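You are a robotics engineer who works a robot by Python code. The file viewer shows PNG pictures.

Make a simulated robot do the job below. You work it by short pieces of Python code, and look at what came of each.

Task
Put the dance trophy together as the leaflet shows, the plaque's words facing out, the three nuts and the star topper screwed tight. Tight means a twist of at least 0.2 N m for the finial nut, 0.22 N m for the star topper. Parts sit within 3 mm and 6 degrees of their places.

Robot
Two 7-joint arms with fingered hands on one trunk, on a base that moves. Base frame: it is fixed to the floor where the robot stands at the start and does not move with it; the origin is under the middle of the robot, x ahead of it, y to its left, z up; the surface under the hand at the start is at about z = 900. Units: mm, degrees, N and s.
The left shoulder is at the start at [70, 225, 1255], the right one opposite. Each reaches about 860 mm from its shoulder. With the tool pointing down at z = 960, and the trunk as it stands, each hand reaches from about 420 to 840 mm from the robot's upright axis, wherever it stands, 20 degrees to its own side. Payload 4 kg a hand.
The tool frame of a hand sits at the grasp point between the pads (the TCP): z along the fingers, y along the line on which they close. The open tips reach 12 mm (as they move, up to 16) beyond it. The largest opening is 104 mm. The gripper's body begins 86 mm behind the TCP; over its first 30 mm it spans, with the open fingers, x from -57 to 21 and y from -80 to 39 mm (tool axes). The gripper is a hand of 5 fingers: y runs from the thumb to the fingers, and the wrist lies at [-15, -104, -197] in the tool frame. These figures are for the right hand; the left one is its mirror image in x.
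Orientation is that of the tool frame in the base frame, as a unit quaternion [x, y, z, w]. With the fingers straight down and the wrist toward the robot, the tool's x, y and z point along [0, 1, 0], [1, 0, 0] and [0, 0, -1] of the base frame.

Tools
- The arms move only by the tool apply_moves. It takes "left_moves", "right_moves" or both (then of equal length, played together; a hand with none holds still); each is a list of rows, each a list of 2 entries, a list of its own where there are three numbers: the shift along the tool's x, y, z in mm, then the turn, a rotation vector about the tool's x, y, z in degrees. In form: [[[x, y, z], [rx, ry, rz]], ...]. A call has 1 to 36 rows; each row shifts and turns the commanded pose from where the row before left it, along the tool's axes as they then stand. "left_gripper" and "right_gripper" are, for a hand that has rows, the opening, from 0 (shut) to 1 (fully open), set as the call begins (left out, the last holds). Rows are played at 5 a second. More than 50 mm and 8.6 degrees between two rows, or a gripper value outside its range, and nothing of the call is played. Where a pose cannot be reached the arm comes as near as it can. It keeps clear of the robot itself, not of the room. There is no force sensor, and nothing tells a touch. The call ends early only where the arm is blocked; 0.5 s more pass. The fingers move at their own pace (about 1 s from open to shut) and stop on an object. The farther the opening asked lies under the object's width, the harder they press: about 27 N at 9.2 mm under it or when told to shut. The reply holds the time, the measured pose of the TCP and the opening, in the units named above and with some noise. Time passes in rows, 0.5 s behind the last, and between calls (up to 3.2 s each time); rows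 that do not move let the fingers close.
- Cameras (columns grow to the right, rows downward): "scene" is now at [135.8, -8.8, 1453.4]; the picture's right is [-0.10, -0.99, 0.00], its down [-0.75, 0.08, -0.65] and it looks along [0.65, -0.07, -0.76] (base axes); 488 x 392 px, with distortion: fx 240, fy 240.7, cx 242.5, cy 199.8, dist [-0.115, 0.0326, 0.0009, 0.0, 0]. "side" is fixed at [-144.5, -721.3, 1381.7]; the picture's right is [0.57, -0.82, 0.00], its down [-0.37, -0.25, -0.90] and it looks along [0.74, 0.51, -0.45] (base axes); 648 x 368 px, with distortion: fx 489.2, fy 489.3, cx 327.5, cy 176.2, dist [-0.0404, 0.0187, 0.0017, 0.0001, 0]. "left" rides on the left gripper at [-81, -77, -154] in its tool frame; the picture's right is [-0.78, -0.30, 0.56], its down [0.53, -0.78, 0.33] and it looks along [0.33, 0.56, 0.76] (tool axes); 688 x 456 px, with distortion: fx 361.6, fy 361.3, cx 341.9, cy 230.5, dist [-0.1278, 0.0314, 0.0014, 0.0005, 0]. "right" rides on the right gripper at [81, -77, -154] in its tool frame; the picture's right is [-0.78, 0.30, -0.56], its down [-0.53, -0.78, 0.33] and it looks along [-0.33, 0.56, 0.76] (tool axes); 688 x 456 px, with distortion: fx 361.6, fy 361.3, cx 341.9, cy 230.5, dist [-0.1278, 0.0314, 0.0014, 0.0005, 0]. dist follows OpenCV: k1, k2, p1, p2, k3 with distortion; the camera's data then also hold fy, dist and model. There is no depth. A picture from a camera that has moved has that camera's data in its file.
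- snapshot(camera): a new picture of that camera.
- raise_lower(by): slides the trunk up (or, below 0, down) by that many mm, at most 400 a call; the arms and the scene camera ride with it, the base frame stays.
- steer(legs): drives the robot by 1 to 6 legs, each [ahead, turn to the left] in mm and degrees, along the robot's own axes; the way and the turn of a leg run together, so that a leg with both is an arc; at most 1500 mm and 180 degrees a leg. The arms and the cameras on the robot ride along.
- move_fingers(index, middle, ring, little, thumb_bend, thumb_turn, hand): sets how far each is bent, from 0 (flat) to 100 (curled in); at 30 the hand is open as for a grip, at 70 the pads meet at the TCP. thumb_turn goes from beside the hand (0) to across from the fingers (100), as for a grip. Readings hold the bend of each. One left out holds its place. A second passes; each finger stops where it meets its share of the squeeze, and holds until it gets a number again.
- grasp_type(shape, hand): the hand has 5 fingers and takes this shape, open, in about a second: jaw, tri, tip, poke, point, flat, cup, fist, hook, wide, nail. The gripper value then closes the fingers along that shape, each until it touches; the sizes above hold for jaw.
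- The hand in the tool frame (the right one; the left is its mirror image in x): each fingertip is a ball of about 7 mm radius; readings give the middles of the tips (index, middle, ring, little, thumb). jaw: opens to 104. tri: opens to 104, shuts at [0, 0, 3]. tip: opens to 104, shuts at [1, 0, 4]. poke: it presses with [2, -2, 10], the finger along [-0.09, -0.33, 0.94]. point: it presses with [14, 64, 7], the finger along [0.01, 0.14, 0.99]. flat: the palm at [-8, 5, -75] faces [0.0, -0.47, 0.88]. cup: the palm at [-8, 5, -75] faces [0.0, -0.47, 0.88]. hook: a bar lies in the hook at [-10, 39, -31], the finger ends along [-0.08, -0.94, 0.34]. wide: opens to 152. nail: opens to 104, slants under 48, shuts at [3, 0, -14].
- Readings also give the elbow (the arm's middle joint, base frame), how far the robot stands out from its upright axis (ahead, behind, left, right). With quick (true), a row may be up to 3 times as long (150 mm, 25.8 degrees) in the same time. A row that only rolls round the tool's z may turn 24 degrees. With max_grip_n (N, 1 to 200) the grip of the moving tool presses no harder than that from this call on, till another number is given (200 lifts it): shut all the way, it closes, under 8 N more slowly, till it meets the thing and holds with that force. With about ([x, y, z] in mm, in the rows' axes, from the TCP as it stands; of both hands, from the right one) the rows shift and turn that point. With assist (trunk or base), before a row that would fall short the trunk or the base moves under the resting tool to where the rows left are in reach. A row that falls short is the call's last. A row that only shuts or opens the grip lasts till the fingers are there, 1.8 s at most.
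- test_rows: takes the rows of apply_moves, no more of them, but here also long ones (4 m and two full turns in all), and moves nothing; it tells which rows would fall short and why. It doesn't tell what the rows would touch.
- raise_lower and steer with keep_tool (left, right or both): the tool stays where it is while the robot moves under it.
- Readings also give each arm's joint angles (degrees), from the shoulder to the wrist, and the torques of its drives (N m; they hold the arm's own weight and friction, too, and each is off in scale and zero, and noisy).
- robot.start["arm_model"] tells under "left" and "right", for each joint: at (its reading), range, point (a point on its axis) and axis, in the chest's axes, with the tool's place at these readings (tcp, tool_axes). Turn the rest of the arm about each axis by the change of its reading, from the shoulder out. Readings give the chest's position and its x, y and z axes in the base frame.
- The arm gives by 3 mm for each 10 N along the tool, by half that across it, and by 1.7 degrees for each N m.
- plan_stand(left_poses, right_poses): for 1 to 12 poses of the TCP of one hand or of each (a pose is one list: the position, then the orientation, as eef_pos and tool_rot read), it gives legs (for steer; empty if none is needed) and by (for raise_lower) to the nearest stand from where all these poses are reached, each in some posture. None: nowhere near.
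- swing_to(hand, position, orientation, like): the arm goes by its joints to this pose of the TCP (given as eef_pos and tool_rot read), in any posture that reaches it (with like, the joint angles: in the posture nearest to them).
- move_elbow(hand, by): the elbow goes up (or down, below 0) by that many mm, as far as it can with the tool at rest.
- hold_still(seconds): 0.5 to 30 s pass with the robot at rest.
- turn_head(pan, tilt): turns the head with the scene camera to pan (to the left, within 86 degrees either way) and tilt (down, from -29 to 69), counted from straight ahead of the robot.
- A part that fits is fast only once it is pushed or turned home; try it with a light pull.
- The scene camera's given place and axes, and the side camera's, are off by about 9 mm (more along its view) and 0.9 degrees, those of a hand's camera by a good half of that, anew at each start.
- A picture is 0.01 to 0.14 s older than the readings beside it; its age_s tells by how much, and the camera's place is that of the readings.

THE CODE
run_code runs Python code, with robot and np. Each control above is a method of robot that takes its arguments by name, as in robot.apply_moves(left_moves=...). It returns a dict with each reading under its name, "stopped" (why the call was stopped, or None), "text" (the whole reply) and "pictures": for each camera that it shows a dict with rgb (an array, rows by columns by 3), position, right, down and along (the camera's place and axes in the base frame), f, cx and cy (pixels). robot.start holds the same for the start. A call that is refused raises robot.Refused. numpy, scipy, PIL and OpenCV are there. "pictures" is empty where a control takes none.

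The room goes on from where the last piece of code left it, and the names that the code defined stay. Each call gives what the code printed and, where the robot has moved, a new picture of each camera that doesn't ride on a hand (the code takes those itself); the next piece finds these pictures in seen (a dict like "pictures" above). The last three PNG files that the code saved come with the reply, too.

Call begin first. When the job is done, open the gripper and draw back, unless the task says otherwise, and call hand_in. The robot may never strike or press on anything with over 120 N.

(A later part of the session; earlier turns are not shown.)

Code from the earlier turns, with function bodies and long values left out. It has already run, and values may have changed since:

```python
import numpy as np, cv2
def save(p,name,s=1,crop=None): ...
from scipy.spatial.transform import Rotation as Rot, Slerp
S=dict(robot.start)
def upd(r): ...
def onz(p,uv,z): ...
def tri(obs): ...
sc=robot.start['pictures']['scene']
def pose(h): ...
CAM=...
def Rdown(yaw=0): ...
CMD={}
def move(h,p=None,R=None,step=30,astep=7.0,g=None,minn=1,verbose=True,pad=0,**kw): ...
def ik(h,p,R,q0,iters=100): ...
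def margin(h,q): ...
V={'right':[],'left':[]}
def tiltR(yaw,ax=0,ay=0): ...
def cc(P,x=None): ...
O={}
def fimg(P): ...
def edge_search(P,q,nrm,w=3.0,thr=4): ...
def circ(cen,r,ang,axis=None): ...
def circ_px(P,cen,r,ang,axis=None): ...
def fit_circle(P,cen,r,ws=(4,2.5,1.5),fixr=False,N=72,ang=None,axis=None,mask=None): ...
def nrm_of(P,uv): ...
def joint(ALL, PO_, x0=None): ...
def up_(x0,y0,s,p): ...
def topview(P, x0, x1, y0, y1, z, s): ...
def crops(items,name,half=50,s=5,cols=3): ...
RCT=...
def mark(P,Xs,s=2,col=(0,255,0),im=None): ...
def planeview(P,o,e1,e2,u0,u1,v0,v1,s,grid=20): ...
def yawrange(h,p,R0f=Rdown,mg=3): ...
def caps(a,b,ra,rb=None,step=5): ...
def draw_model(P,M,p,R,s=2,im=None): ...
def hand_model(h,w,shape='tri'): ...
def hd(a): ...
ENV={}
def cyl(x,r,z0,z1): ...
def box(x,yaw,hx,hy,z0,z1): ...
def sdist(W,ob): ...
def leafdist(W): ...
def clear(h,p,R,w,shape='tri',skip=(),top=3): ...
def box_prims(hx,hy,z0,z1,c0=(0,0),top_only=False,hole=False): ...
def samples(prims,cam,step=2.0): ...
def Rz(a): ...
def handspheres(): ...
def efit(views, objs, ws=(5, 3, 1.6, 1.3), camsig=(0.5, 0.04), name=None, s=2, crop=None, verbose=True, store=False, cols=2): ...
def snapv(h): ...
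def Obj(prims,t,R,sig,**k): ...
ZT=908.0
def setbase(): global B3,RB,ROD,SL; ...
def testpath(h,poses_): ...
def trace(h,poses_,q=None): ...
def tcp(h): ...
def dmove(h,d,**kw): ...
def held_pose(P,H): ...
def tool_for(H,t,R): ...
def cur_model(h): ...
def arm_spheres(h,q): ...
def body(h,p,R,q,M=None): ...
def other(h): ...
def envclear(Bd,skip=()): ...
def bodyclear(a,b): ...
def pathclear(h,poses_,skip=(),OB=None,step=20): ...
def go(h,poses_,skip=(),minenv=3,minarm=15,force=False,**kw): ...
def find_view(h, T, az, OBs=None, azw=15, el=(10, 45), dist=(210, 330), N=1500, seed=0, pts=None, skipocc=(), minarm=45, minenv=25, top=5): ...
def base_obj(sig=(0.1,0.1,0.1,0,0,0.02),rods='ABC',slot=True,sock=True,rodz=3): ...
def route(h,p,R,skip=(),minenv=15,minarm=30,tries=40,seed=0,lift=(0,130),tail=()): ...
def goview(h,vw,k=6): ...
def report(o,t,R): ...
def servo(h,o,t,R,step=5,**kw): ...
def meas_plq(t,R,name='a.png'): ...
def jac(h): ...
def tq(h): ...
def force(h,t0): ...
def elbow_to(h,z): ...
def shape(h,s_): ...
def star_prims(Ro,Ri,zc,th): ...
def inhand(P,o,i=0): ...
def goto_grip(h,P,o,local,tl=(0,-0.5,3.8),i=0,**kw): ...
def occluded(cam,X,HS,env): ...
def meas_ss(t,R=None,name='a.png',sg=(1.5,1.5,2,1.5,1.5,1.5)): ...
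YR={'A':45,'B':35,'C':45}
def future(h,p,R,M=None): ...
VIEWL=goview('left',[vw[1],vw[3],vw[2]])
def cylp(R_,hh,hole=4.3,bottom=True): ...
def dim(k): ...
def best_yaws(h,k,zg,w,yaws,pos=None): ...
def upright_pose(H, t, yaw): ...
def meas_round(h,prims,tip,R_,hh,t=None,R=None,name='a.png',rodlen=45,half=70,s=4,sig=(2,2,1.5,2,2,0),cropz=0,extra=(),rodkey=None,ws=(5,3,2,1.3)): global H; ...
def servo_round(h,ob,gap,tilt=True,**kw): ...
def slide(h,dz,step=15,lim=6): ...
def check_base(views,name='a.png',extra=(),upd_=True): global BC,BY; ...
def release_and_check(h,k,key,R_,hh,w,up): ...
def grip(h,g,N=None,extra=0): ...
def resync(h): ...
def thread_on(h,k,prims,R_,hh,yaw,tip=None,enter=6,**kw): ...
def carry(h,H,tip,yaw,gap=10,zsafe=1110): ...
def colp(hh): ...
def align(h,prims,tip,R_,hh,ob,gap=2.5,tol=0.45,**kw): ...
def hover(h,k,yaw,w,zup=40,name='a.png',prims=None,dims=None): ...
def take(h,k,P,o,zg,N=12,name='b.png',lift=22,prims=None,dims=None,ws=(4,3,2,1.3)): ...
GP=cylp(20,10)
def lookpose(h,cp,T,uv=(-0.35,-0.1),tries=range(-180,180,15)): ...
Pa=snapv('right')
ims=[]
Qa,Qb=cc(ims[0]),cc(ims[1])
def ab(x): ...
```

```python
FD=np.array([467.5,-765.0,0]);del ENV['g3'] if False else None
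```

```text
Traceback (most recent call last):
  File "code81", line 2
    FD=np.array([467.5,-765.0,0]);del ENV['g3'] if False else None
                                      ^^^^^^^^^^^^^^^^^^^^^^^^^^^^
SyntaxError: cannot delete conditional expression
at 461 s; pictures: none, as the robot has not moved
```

```python
FD=np.array([467.5,-765.0,0])
upd(robot.turn_head(pan=-15,tilt=50))
resync('right');go('right',route('right',[480,-380,1100],Rdown(-20)));print(S['right_elbow'],S['right_joint angles']);elbow_to('right',1230);resync('right');shape('right','tri')
P,o=hover('right','g2',-20,54,name='c.png')
```

```text
path (158.9, 'n2') 330 right at [ 480.3 -380.5 1101.8] err [ 0.3 -0.5  1.8] [-0.03 -0.16  0.21] w 0.1 t 465.3
[69.5, -317.8, 1337.5] [61.0, 121.9, -66.7, 115.8, 89.6, -46.6, 21.8]
right elbow [72.0, -329.6, 1228.5] [99.8, 117.2, -86.6, 115.7, 79.5, -67.5, 19.2] [ 0.  -0.8  1.6]
right w 52.5 [9.7, 34.2, 4.4] [-9.7, 34.3, 4.5] [-0.4, -32.0, 3.6] None
path (141.9, 'cup') 330 right at [ 498.5 -357.6 1090.5] err [ 0.56 -1.51  0.5 ] [ 0.07 -0.09  0.21] w 54.1 t 470.5
path (31.2, 'g2') 330 right at [ 495.5 -355.   956. ] err [-2.44  1.09 -2.  ] [-0.03 -0.16  0.21] w 54.1 t 472.0
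cams [[-0.0, 0.01, 0.12]]
g2 t [ 497.98 -356.44  907.96] d [ 0.04 -0.35 -0.04  0.    0.    0.  ] sd [0.52 0.54 0.27 0.   0.   0.  ] inl [(0, 90, 92)]
at 472 s; pictures: scene, side, c.png
```

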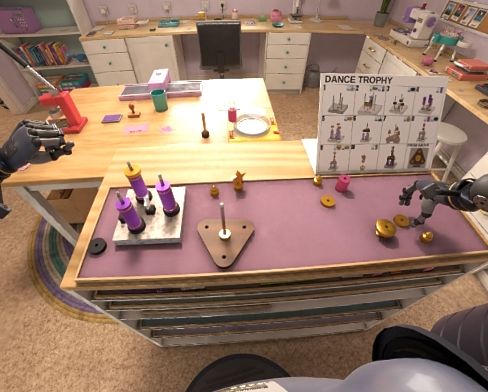

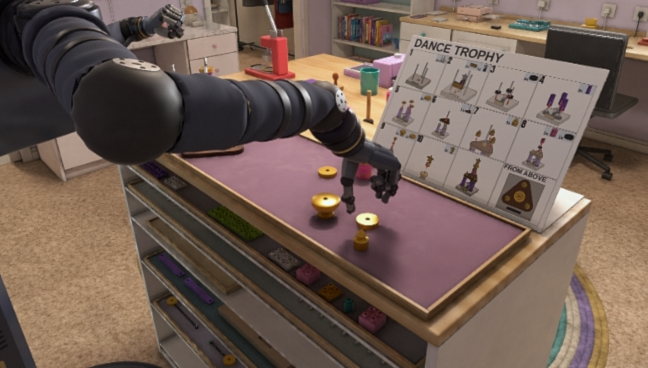

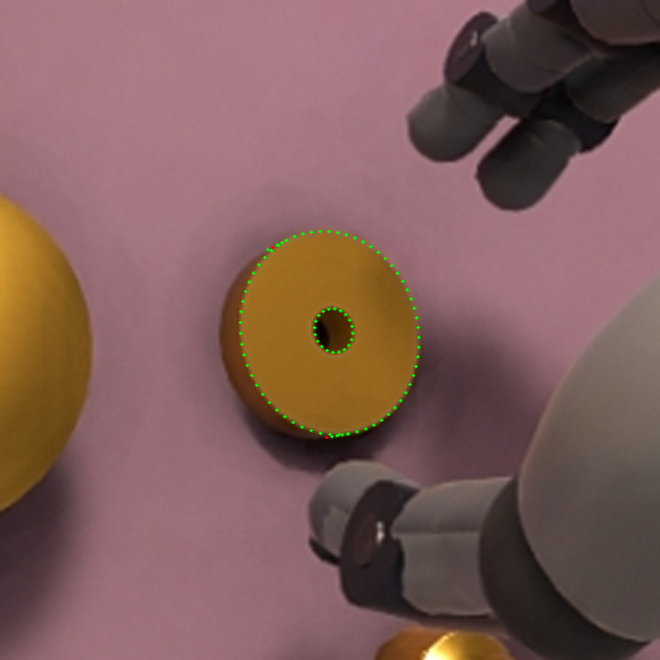

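```python
def hfit(h,H0,prims,name=None,sig=(1.5,1.5,1.0,2,2,0),ws=(4,3,2,1.3),half=80):
    P=snapv(h);t,R=held_pose(P,H0)
    o=efit([P],[Obj(prims,t,R,sig,name='x',step=1.2)],ws=ws,name=name,s=4,crop=(t+[0,0,6],half),verbose=False,camsig=(0.01,0.001))
    H_=inhand(P,o[0]);ft=S[h+'_fingertips'];print('t',S['time_s'],'w',S[h+'_gripper_width'],'H',H_[0],'tilt',np.degrees(H_[1][:2,2]),ft[0],ft[1],ft[4]);return H_
def settle_on(h,z,lim=4,maxd=4,step=1.0):
    t0=tq(h)
    for i in range(int(maxd/step)):
        dmove(h,[0,0,-step],pad=1,verbose=False);F=force(h,t0);P=snapv(h);print('z',round(P['TP'][2]-z,2),'F',F)
        if F[2]<-lim: break
resync('right');move('right',R=CMD['right'][1]@Rot.from_rotvec([np.radians(-0.8),0,0]).as_matrix(),pad=1)
P=snapv('right');o=efit([P],[Obj(cylp(20,10,bottom=False),o['t'],np.eye(3),[3,3,0.3,0,0,0],self=['g2'],name='g2')],ws=(3,2,1.3))[0]
goto_grip('right',P,o,[0,0,9.0],tl=(0,0.2,3.8),step=10,pad=1)
settle_on('right',ZT,lim=3.5,maxd=5)
grip('right',0,5);upd(robot.hold_still(seconds=1.0))
H0=(np.array([0,-0.6,11.0]),np.diag([1.,-1,-1]));H=hfit('right',H0,GP,'a.png')
dmove('right',[0,0,12],step=4,pad=1)
for i in range(4):
    H=hfit('right',H,GP,'b.png');upd(robot.hold_still(seconds=3))
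```

```text
right at [ 495.9 -355.2  955.9] err [ 0.57 -0.55 -0.45] [0.04 0.42 0.06] w 54.1 t 472.4
cams [[0.01, 0.01, -0.08]]
g2 t [ 497.75 -356.91  907.99] d [-0.22 -0.47  0.03 -0.   -0.    0.  ] sd [0.52 0.54 0.27 0.   0.   0.  ] inl [(0, 91, 92)]
shift [  1.99  -1.67 -35.81]
right at [ 499.2 -358.4  920. ] err [ 1.88 -2.08 -0.55] [0.04 0.42 0.06] w 54.4 t 473.6
z 12.49 F [ 0.41 -0.22 -1.22]
z 12.38 F [-0.48  0.43 -2.54]
z 12.33 F [-0.38  0.24 -1.91]
z 12.16 F [ 0.54  0.4  -4.18]
right w 45.4 [7.7, 25.1, 4.2] [-8.7, 25.7, 3.6] [0.3, -34.0, 2.3] None
  settled w 32.6 [7.9, 17.1, 2.9] [-9.1, 13.9, 4.1] [-0.1, -36.2, 3.1]
t 478.3 w 27.4 H [-0.11  0.08 10.74] tilt [ 1.1  -0.14] [9.0, 12.7, 4.7] [-9.0, 13.2, 4.4] [-0.2, -33.6, 3.0]
right at [ 497.7 -357.7  929.4] err [ 0.38 -1.38  0.85] [0.2  0.39 0.06] w 25.9 t 479.3
t 479.3 w 25.9 H [ 0.53 -0.87 11.21] tilt [ 0.66 -1.28] [9.0, 13.2, 4.9] [-7.8, 12.9, 3.8] [0.4, -34.2, 3.3]
t 482.3 w 26.0 H [ 0.72 -0.84 11.03] tilt [ 0.34 -1.7 ] [9.0, 13.2, 4.9] [-7.8, 12.9, 3.8] [0.4, -34.2, 3.3]
t 485.3 w 26.0 H [ 0.78 -0.86 10.82] tilt [ 0.16 -2.36] [9.0, 13.2, 4.9] [-7.8, 12.9, 3.8] [0.4, -34.2, 3.3]
t 488.3 w 25.3 H [ 0.74 -0.78 10.57] tilt [ 0.7  -2.47] [9.1, 14.2, 4.7] [-7.8, 12.9, 3.8] [0.4, -34.2, 3.3]
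at 491 s; pictures: scene, side, a.png, b.png
```

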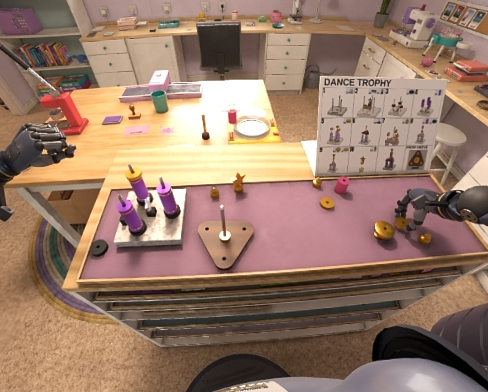

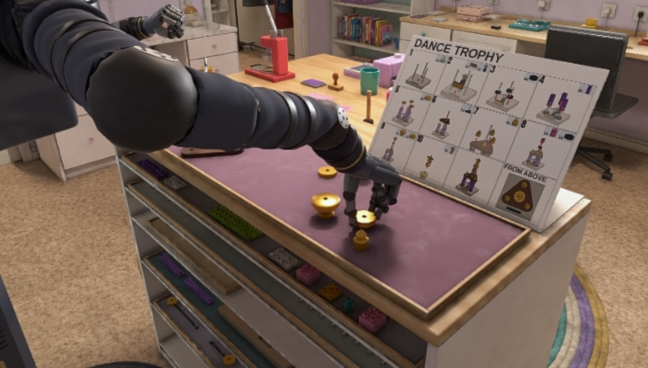

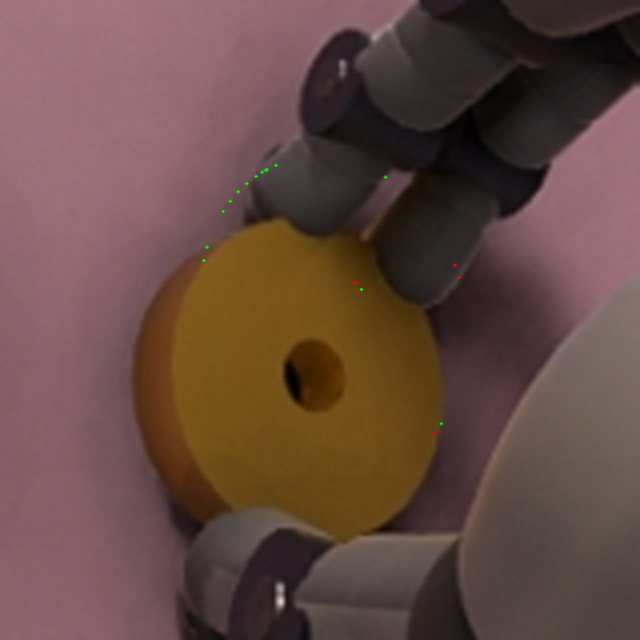

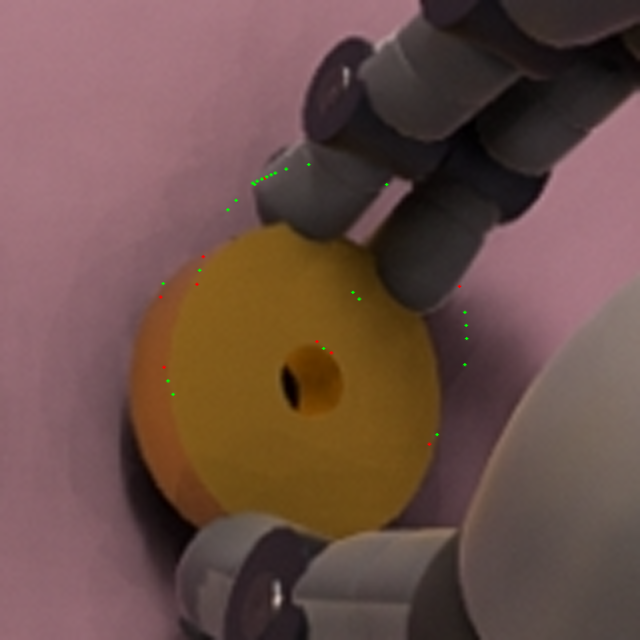

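```python
def hfitP(P,H0,prims,name=None,sig=(1.5,1.5,1.0,2,2,0),ws=(4,3,2,1.3),half=80):
    t,R=held_pose(P,H0);P=dict(P);P['HS']=None
    o=efit([P],[Obj(prims,t,R,sig,name='x',step=1.2)],ws=ws,name=name,s=4,crop=(t+[0,0,6],half),verbose=False,camsig=(0.01,0.001))
    H_=inhand(P,o[0]);print('t',P['t'],'H',H_[0],'tilt',np.degrees(H_[1][:2,2]),'bottom z',round(o[0]['t'][2]-ZT,2));return H_
snapv('right')
for P in V['right'][-6:]:
    H=hfitP(P,(np.array([0,-10,12.3]),np.diag([1.,-1,-1])),GP,'a.png',sig=(2,2,2,3,3,0),ws=(6,4,3,2,1.3))
print(S['right_bend'])
```

```text
t 478.3 H [ 0.1  -9.19 12.01] tilt [-0.26  1.42] bottom z -0.7
t 479.3 H [ 0.38 -9.39 13.09] tilt [-0.12  1.01] bottom z 8.64
t 482.3 H [ 0.4  -9.45 12.81] tilt [-0.07  1.65] bottom z 8.73
t 485.3 H [ 0.43 -9.48 12.77] tilt [-0.13  1.7 ] bottom z 8.77
t 488.3 H [ 0.44 -9.42 12.82] tilt [0.06 1.14] bottom z 8.72
t 491.3 H [ 0.46 -9.43 12.8 ] tilt [0.03 1.13] bottom z 8.74
[64.0, 65.0, 99.0, 100.0, 52.0, 100.0]
at 491 s; pictures: a.png
```

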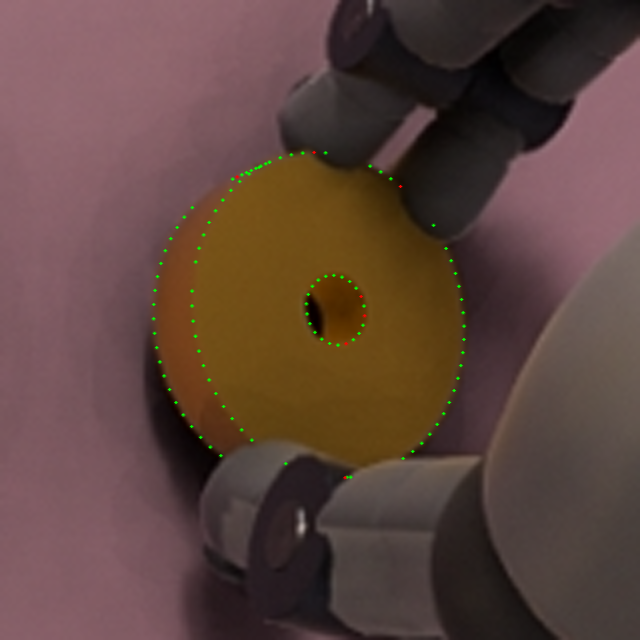

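```python
ENV.pop('g2',None);resync('right');z=ZT+12.8+18
def hchk(h,prims,name='a.png'):
    global H
    P=snapv(h);H=hfitP(P,H,prims,name,sig=(1,1,1,2,2,0),ws=(4,3,2,1.3));print('   w',S[h+'_gripper_width']);return H
R=CMD['right'][1]
for p in ([505,-356,z],[565,-320,z],[560,-230,z],[545,-130,z],[590,-50,z]):
    go('right',[(p,R)],step=10,minenv=3);hchk('right',GP)
    assert S['right_gripper_width']>22
```

```text
path (19.5, 'table') 330 right at [ 504.5 -356.4  938.4] err [-0.5 -0.4 -0.4] [ 0.03 -0.03 -0.05] w 24.5 t 492.0
t 492.0 H [ 0.65 -9.02 13.36] tilt [-3.38  2.17] bottom z 16.3
   w 24.5
path (18.9, 'cup') 330 right at [ 564.1 -321.7  937.2] err [-0.9 -1.7 -1.6] [ 0.03 -0.03 -0.05] w 24.8 t 493.8
t 493.8 H [ 0.44 -9.32 12.89] tilt [-2.13  2.39] bottom z 17.18
   w 24.8
path (16.1, 'cup') 330 right at [ 562.1 -231.7  937.9] err [ 2.1 -1.7 -0.9] [ 0.13  0.03 -0.05] w 24.8 t 496.8
t 496.8 H [ 0.26 -9.3  13.1 ] tilt [-1.89  2.42] bottom z 17.1
   w 24.8
path (17.3, 'g1') 330 right at [ 546.4 -132.1  934.9] err [ 1.4 -2.1 -3.9] [ 0.1  -0.13 -0.05] w 24.8 t 499.5
t 499.5 H [ 0.37 -9.56 13.16] tilt [-1.8   1.73] bottom z 14.17
   w 24.8
path (19.5, 'table') 330 right at [591.7 -50.7 936.1] err [ 1.7 -0.7 -2.7] [ 0.13  0.03 -0.05] w 25.2 t 502.0
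t 502.0 H [ 0.01 -9.62 12.94] tilt [-1.96  1.79] bottom z 15.62
   w 25.2
at 502 s; pictures: scene, side, a.png
```

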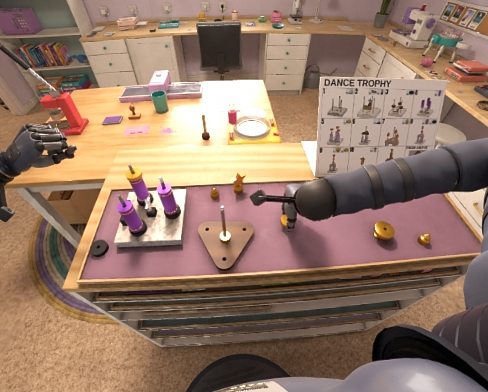

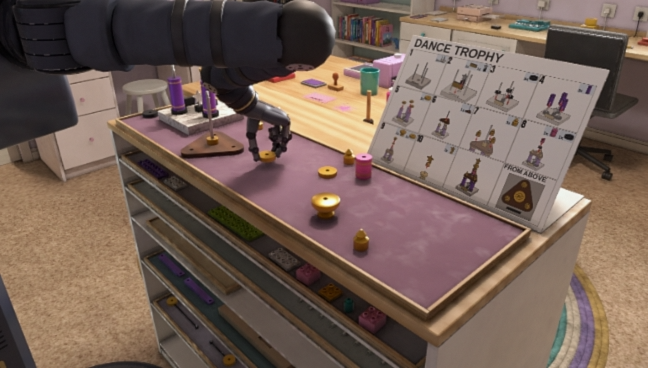

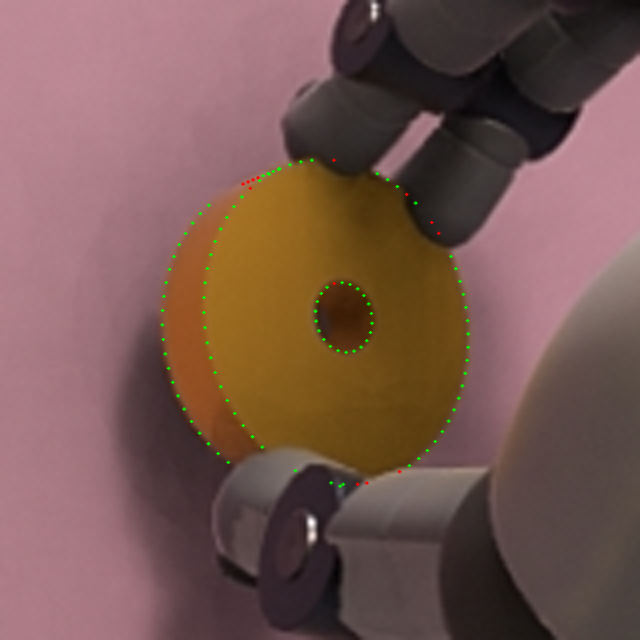

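```python
resync('right');P=V['right'][-1];t,R=held_pose(P,H)
dmove('right',[0,0,-(t[2]-ZT)+0.3],step=4,pad=1);grip('right',0.6,15);dmove('right',[0,0,45],step=10)
O['g2']=np.r_[t[:2],ZT+10];ENV['g2']=[cyl(O['g2'],20,ZT,ZT+10)]
resync('right');go('right',[(np.r_[t[:2],ZT+70],Rdown(10))])
shape('right','nail')
for g in (0.55,0.5,0.46,0.42,0.38): grip('right',g)
grip('right',0.5)
resync('left')
OBs=[future('right',np.r_[t[:2],ZT+z],Rdown(10)) for z in (0,70)]
vw=find_view('left',O['g2'],100,OBs=OBs,azw=35,el=(10,30),dist=(200,320),pts=[O['g2']+[x,0,0] for x in (-25,0,25)],skipocc=['g2'],N=2500,minenv=20)
```

```text
right at [591.1 -51.3 922.1] err [-1.05 -1.59  0.76] [ 0.02 -0.01 -0.01] w 23.9 t 503.1
right w 62.9 [8.7, 38.9, 4.5] [-8.8, 38.3, 4.5] [-0.5, -40.6, 3.0] None
right at [590.3 -50.9 966.7] err [-1.85 -1.19  0.36] [ 0.11  0.06 -0.01] w 62.3 t 506.0
path (41.5, 'g2') 353 right at [581.6 -47.8 978.3] err [-1.66 -1.34  0.3 ] [ 0.03 -0.32 -0.18] w 62.3 t 507.5
right w 57.2 [0.0, 35.0, -6.5] [-9.0, -4.4, -47.6] [0.0, -35.2, -8.2] None
right w 51.6 [0.7, 33.1, -11.1] [-9.0, -4.4, -46.9] [0.5, -31.4, -11.8] None
right w 46.3 [0.7, 29.2, -12.8] [-9.0, -4.4, -46.9] [-0.1, -30.2, -13.0] None
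right w 42.9 [2.3, 27.7, -14.3] [-9.0, -4.4, -46.9] [1.7, -28.2, -14.9] None
right w 40.9 [0.6, 27.0, -14.3] [-9.0, -4.4, -46.9] [1.0, -26.6, -15.5] None
right w 51.8 [0.9, 32.9, -11.5] [-9.0, -4.4, -46.9] [0.4, -33.8, -12.6] None
[ 646.41   54.61 1040.33] {'D': 286, 'az': 103, 'el': 27, 'env': 22, 'arm': 58, 'mg': 42, 'occ': np.float64(0.0), 'ang': 28}
[660.22 100.33 966.93] {'D': 285, 'az': 105, 'el': 21, 'env': 24, 'arm': 102, 'mg': 34, 'occ': np.float64(0.0), 'ang': 31}
[ 679.94   72.21 1031.17] {'D': 294, 'az': 97, 'el': 28, 'env': 33, 'arm': 81, 'mg': 48, 'occ': np.float64(0.0), 'ang': 25}
[650.17 104.88 969.42] {'D': 295, 'az': 105, 'el': 13, 'env': 22, 'arm': 113, 'mg': 43, 'occ': np.float64(0.0), 'ang': 23}
[ 573.3    45.14 1078.07] {'D': 312, 'az': 100, 'el': 26, 'env': 22, 'arm': 46, 'mg': 41, 'occ': np.float64(0.0), 'ang': 34}
at 514 s; pictures: scene, side
```

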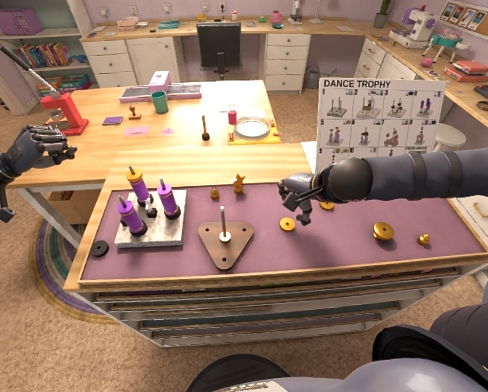

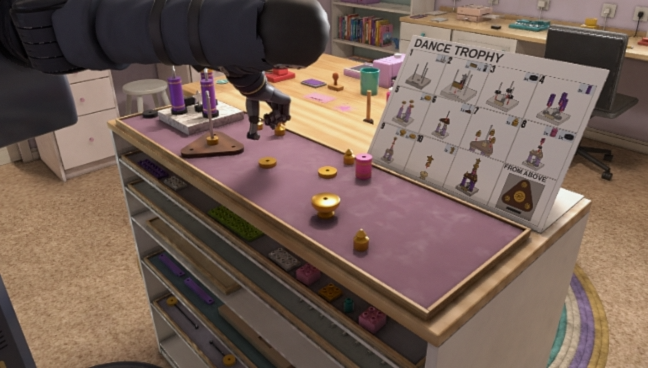

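```python
goview('left',[vw[2],vw[0],vw[4]])
grip('right',0.46)
resync('right');move('right',np.r_[O['g2'][:2],ZT+22],Rdown(10),step=10,pad=1)
Pr=snapv('right');Pl=snapv('left')
Pr['HS']=Pl['HS']=None
o=efit([Pr,Pl],[Obj(cylp(20,10,bottom=False),np.r_[O['g2'][:2],ZT],np.eye(3),[3,3,0.3,0,0,0],self=['g2'],name='g2')],ws=(5,3,2,1.3),name='a.png',s=4,crop=(O['g2']+[0,0,10],80))
save(planeview(Pl,Pr['TP'],Pr['TR'][:,1],Pr['TR'][:,2],-60,60,-50,35,9,10),'b.png')
print(S['right_fingertips'])
```

```text
{'D': 294, 'az': 97, 'el': 28, 'env': 33, 'arm': 81, 'mg': 48, 'occ': np.float64(0.0), 'ang': 25}
path (27.1, 'rodB') 81 left at [ 678.7   73.  1030. ] err [-1.24  0.79 -1.17] [-0.    0.01 -0.4 ] w 0.0 t 517.9
right w 43.8 [0.9, 26.8, -12.8] [-8.8, -3.6, -50.5] [0.7, -28.2, -14.3] None
right at [582.8 -47.5 926.6] err [-0.46 -1.04 -3.4 ] [ 0.1  -0.24  0.14] w 48.2 t 520.3
cams [[0.31, -0.08, 0.34], [-0.32, 0.1, 0.28]]
g2 t [583.63 -47.29 907.78] d [ 0.37 -0.83 -0.22  0.    0.   -0.  ] sd [0.38 0.45 0.25 0.   0.   0.  ] inl [(0, 83, 89), (1, 85, 87)]
[[0.5, 30.7, -13.0], [-8.8, -4.0, -46.2], [-24.9, -6.9, -55.8], [-37.6, -7.6, -62.4], [1.5, -31.3, -14.0]]
at 520 s; pictures: scene, side, a.png, b.png
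```

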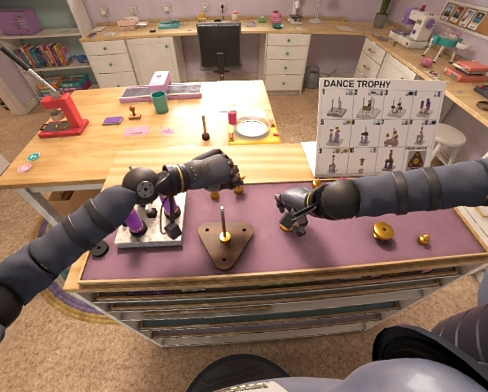

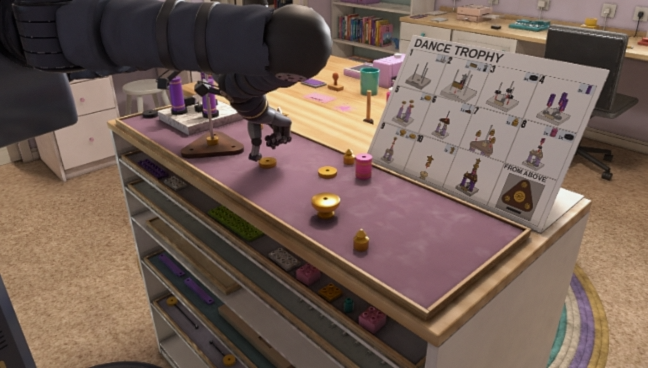

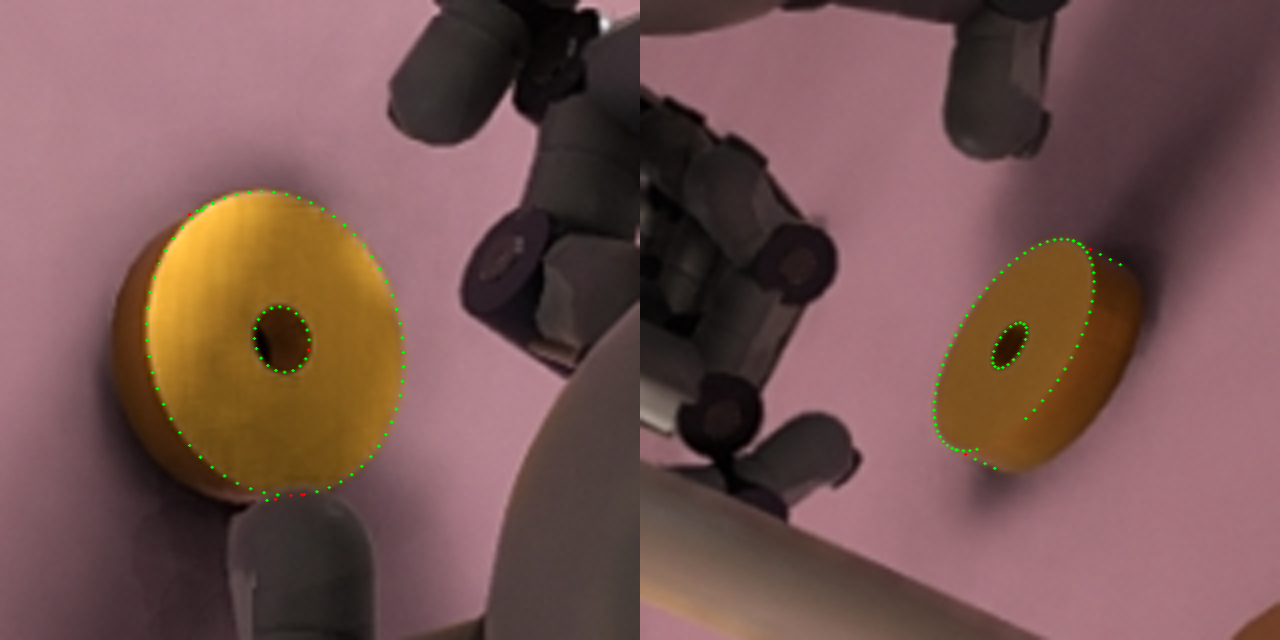

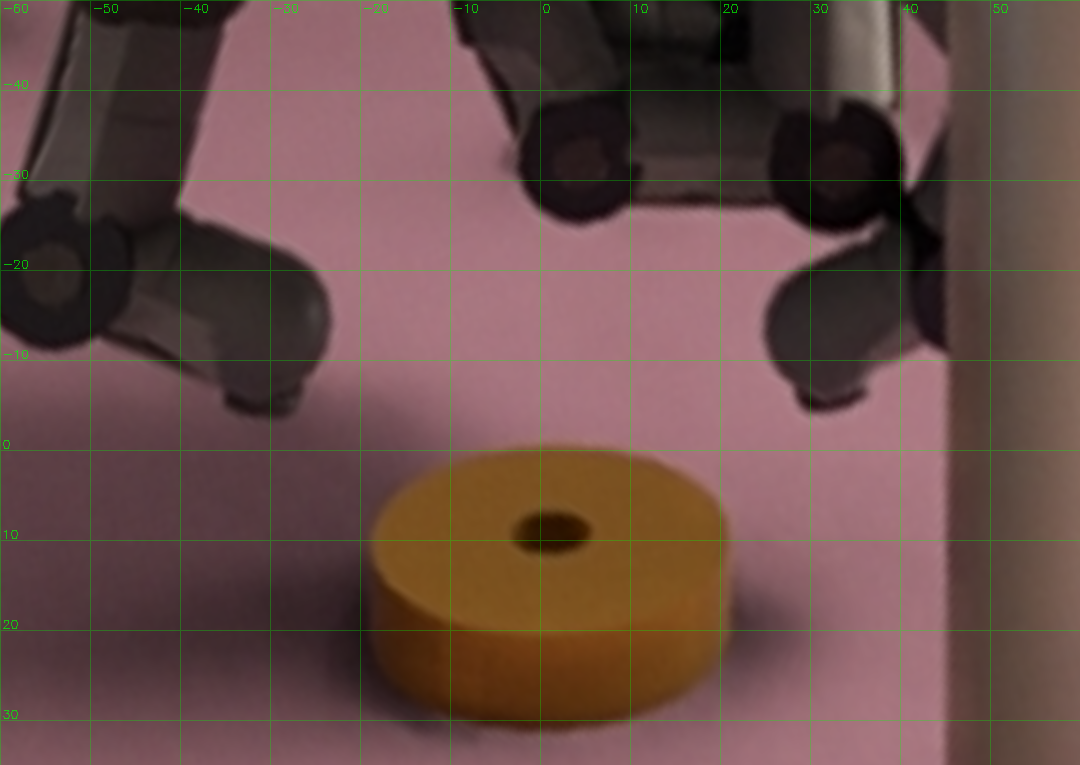

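```python
goto_grip('right',Pr,o[0],[0,0,10.0],tl=(0.8,-0.3,-13.3),step=6,pad=1)
settle_on('right',ZT,lim=2.0,maxd=4)
grip('right',0,5);upd(robot.hold_still(seconds=1.0))
dmove('right',[0,0,14],step=4,pad=1)
def fit2(h,H0,prims,name='a.png',sig=(3,3,2,4,4,0),ws=(6,4,3,2,1.3)):
    P=snapv(h);Q=snapv(other(h));t,R=held_pose(P,H0)
    if S[h+'_shape']=='nail': P['HS']=Q['HS']=None
    o=efit([P,Q],[Obj(prims,t,R,sig,name='x',step=1.2)],ws=ws,name=name,s=4,crop=(t+[0,0,6],80),verbose=False)
    H_=inhand(P,o[0]);ft=S[h+'_fingertips'];print('t',S['time_s'],'w',S[h+'_gripper_width'],'H',H_[0],'tilt',np.degrees(H_[1][:2,2]),ft[0],ft[4]);return H_
H=fit2('right',(np.array([0.8,-0.3,-5.0]),np.diag([1.,-1,-1])),GP)
Pr=V['right'][-1];Pl=V['left'][-1];save(planeview(Pl,Pr['TP'],Pr['TR'][:,1],Pr['TR'][:,2],-60,60,-50,35,9,10),'b.png')
```

```text
shift [  1.21  -1.66 -23.18]
right at [584.  -47.2 904.2] err [-0.47  0.92 -2.62] [ 0.1  -0.24  0.14] w 48.2 t 521.4
z -4.11 F [ 0.54  0.47 -0.71]
z -4.29 F [ 0.16  0.28 -0.46]
z -5.49 F [-0.21  0.09  0.18]
z -5.75 F [-0.65 -0.5  -0.38]
right w 34.1 [2.3, 22.7, -13.4] [-8.8, -4.0, -46.2] [2.8, -26.7, -15.2] None
  settled w 32.4 [2.6, 23.0, -14.3] [-8.6, -4.0, -53.7] [1.9, -25.3, -15.4]
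right at [582.7 -47.6 916.3] err [-1.77  0.52 -0.52] [-0.05 -0.41  0.14] w 31.7 t 527.3
t 527.3 w 31.7 H [ 1.26 -0.33 -5.62] tilt [0.11 0.52] [2.0, 23.1, -13.9] [1.9, -25.3, -15.4]
at 527 s; pictures: scene, side, a.png, b.png
```

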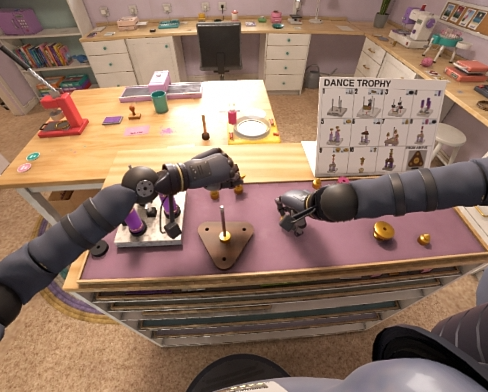

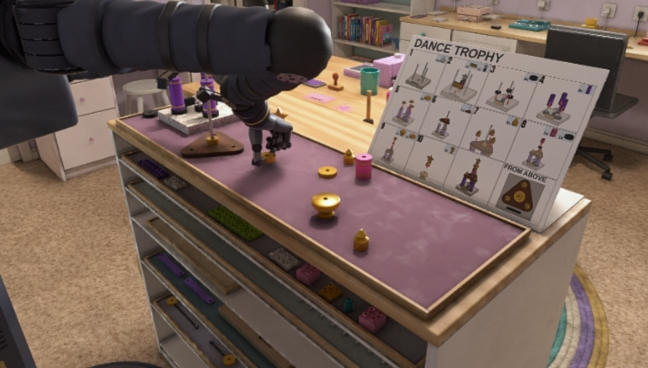

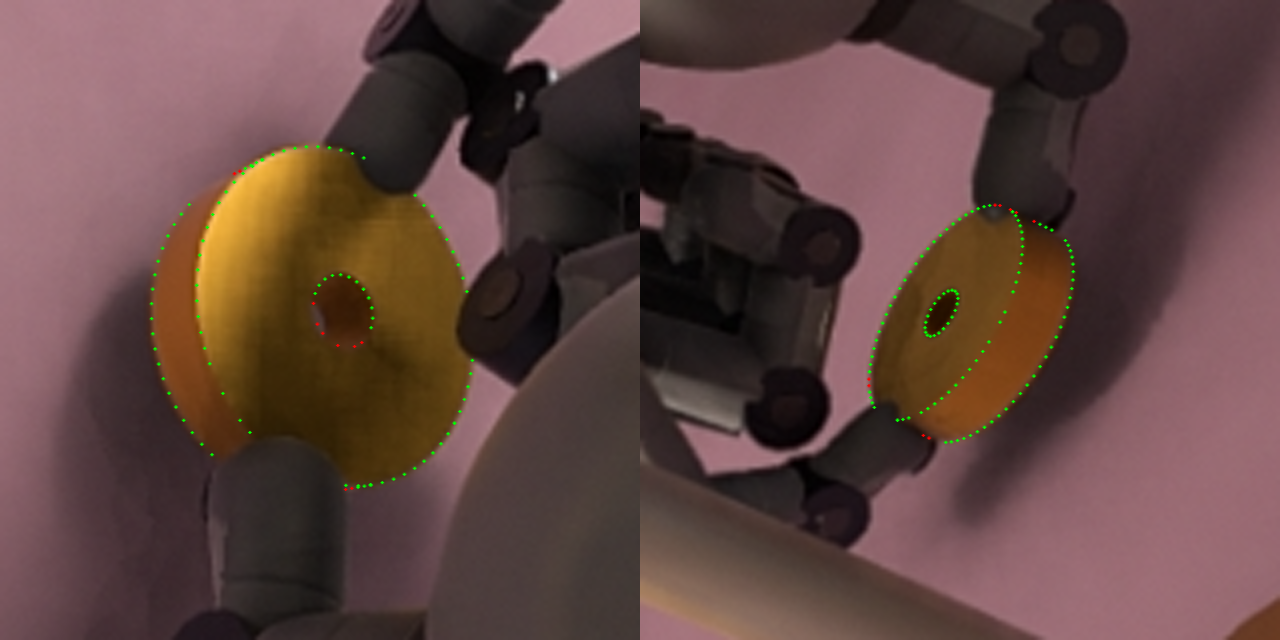

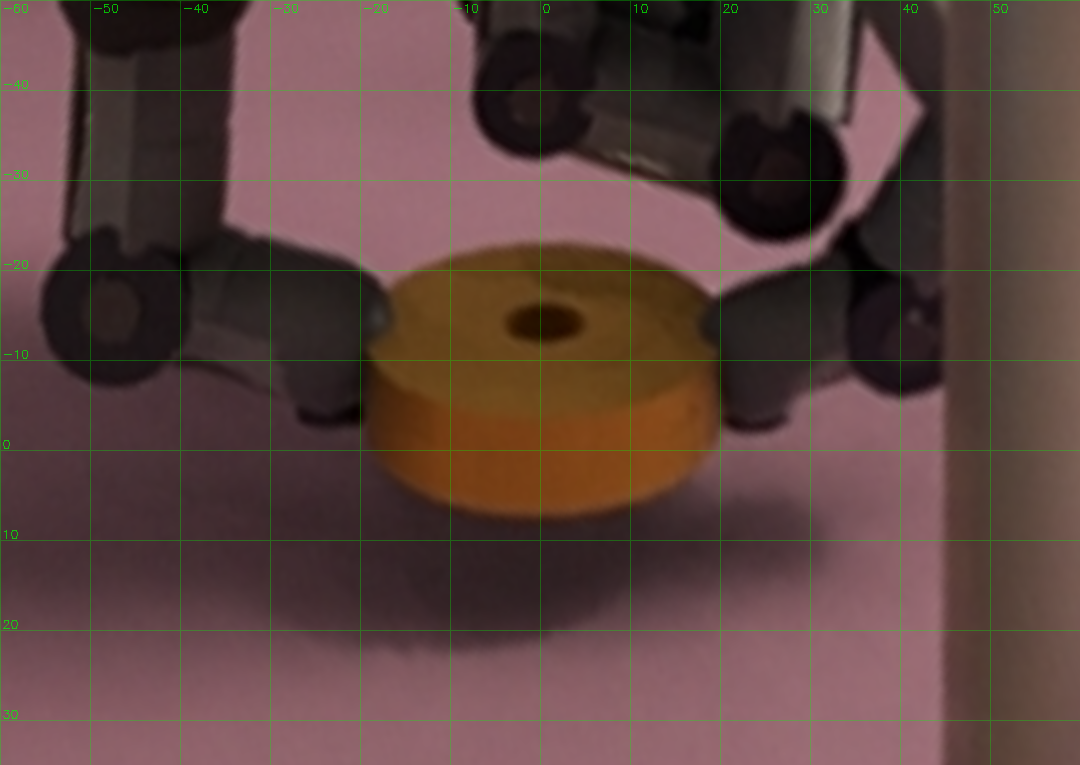

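```python
for i in range(3):
    rows=[[[25,0,0],[0,0,0]],[[-25,0,0],[0,0,0]],[[0,25,0],[0,0,0]],[[0,-25,0],[0,0,0]],[[0,0,-20],[0,0,0]],[[0,0,20],[0,0,0]]]*2
    upd(robot.apply_moves(right_moves=rows));H=fit2('right',H,GP,sig=(1,1,1,3,3,0),ws=(4,3,2,1.3))
```

```text
t 530.2 w 31.7 H [ 1.28 -0.42 -5.72] tilt [0.23 0.61] [2.0, 23.1, -13.9] [1.9, -25.3, -15.4]
t 533.1 w 31.6 H [ 1.92 -0.46 -5.64] tilt [-0.47  0.52] [2.0, 23.1, -13.9] [1.8, -25.2, -14.6]
t 535.9 w 31.4 H [ 1.86 -0.58 -5.78] tilt [-0.47  0.4 ] [2.4, 23.0, -13.8] [2.1, -25.2, -14.5]
at 536 s; pictures: scene, side, a.png
```

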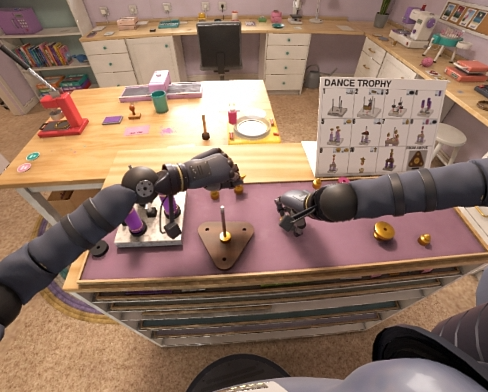

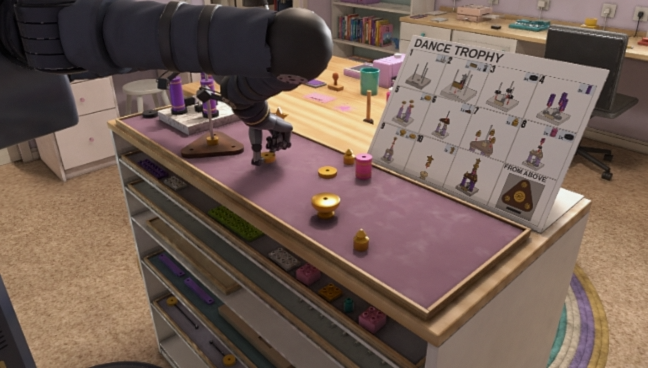

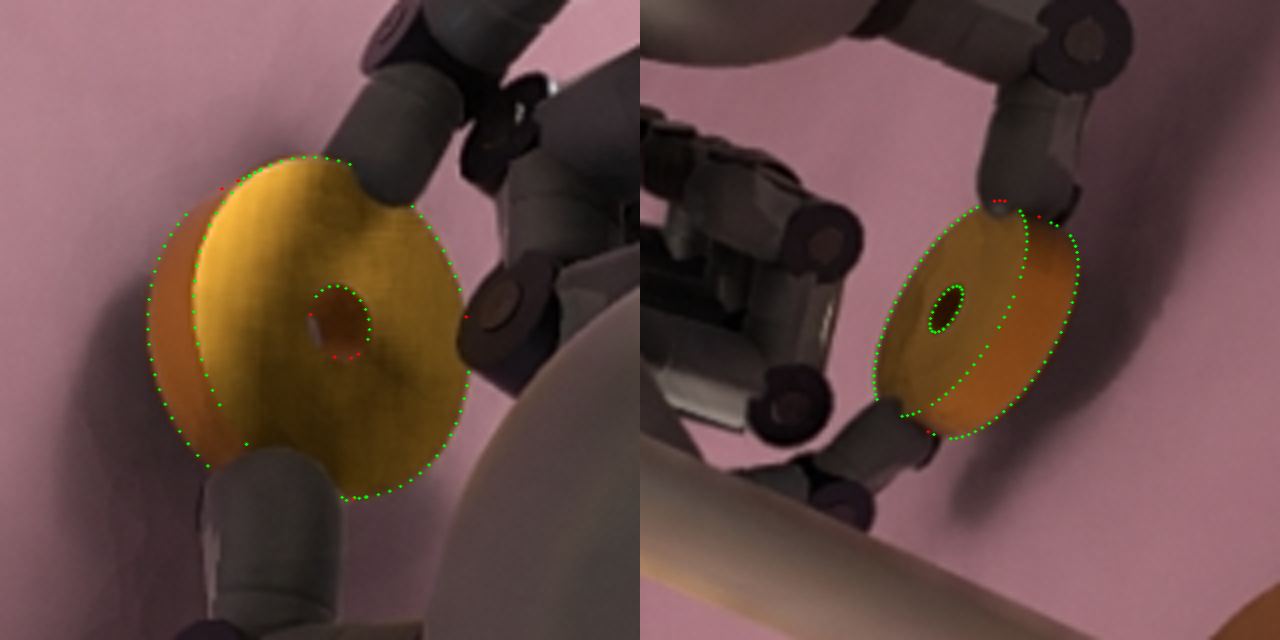

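```python
_hm2=hand_model
def hand_model(h,w,shape='tri'):
    if shape!='nail': return _hm2(h,w,shape)
    M=_hm2('left',w+14,'tip');ty=w/2+8.5
    drop=(np.abs(M[:,0])<7.5)&(M[:,2]>-33)&(np.abs(M[:,1])>ty-1)&(M[:,0]<4)
    M=np.vstack([M[~drop],caps((0,-ty-20,-50),(0,-ty-24,-16),10,9),caps((0,-ty-24,-16),(0,-ty,-14),9,8),caps((-13,31,-80),(-6,ty+33,-42),9,8.5),caps((-6,ty+33,-42),(0,ty+18,-14),8.5,8),caps((0,ty+18,-14),(0,ty,-13.5),8,7.5)])
    if h=='right': M[:,0]*=-1
    return M
_cm=cur_model
def cur_model(h):
    if S[h+'_shape']=='nail':
        ft=np.array(S[h+'_fingertips']);return hand_model(h,ft[0,1]-ft[4,1]-17,'nail')
    return _cm(h)
def handspheres():
    out=[]
    for h in ('left','right'):
        p,R=pose(h);M=cur_model(h);out.append(np.c_[M[:,:3]@R.T+p,M[:,3]])
    return np.vstack(out)
resync('left');resync('right')
Pr=V['right'][-1];Pl=V['left'][-1];save(draw_model(Pl,cur_model('right'),Pr['TP'],Pr['TR']),'c.png')
go('left',route('left',*VIEWL),pad=1)
del ENV['g2']
def held_ok(h,w0): 
    assert S[h+'_gripper_width']>w0-5,'part lost'
_mr=meas_round
def meas_round(h,prims,tip,R_,hh,**kw):
    assert S[h+'_gripper_width']>MINW,'part lost'
    return _mr(h,prims,tip,R_,hh,**kw)
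MINW=24
ob,ok=thread_on('right','B',GP,20,10,YR['B'],rodlen=34,ws=(4,2.5,2,1.3));print(ok,H[0])
```

```text
path (27.6, 'rodB') 112 left at [ 800.3  426.  1117.1] err [-0.33  1.32 -0.8 ] [0.27 0.01 0.31] w 0.0 t 540.8
path (33.8, 'table') 330 right at [ 584.   -47.6 1079. ] err [ 0.97 -0.13 -0.22] [-0.2  -0.02 -0.17] w 31.5 t 542.6
path (42.5, 'rodB') 133 right at [ 691.   240.7 1103.9] err [ 1.79 -0.49 -0.32] [-0.31 -0.06 -0.03] w 31.5 t 545.5
right at [ 688.3  241.9 1069.2] err [-0.91  0.71 -1.04] [ 0.25  0.29 -0.03] w 31.5 t 546.5
off [-1.54  0.22  7.4 ] sd [0.16 0.14 0.2 ] tilt [ 0.16 -0.52] rod shift [0.04 0.  ] cams [[-0.3, -1.4, -0.1], [0.2, -0.5, 0.3]]
off [-0.45 -0.03  2.45] sd [0.16 0.14 0.19] tilt [0.29 0.18] rod shift [ 0.08 -0.05] cams [[-0.1, -0.4, 0.3], [0.2, -0.4, 0.3]]
off [-0.34  0.13  2.34] sd [0.16 0.14 0.2 ] tilt [0.34 0.16] rod shift [ 0.08 -0.07] cams [[-0.0, -0.5, 0.3], [0.2, -0.3, 0.4]]
right at [ 689.   241.5 1054.9] err [-2.03  0.57 -1.3 ] [ 0.42  0.5  -0.03] w 31.5 t 549.2
F [-0.6  -0.59  0.92]
off [ 0.39 -0.15 -6.51] sd [0.16 0.15 0.2 ] tilt [0.24 0.33] rod shift [ 0.07 -0.07] cams [[-0.2, -0.5, 0.0], [0.3, -0.9, 0.2]]
True [ 1.67 -0.51 -5.89]
at 549 s; pictures: scene, side, c.png, a.png, b.png
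```

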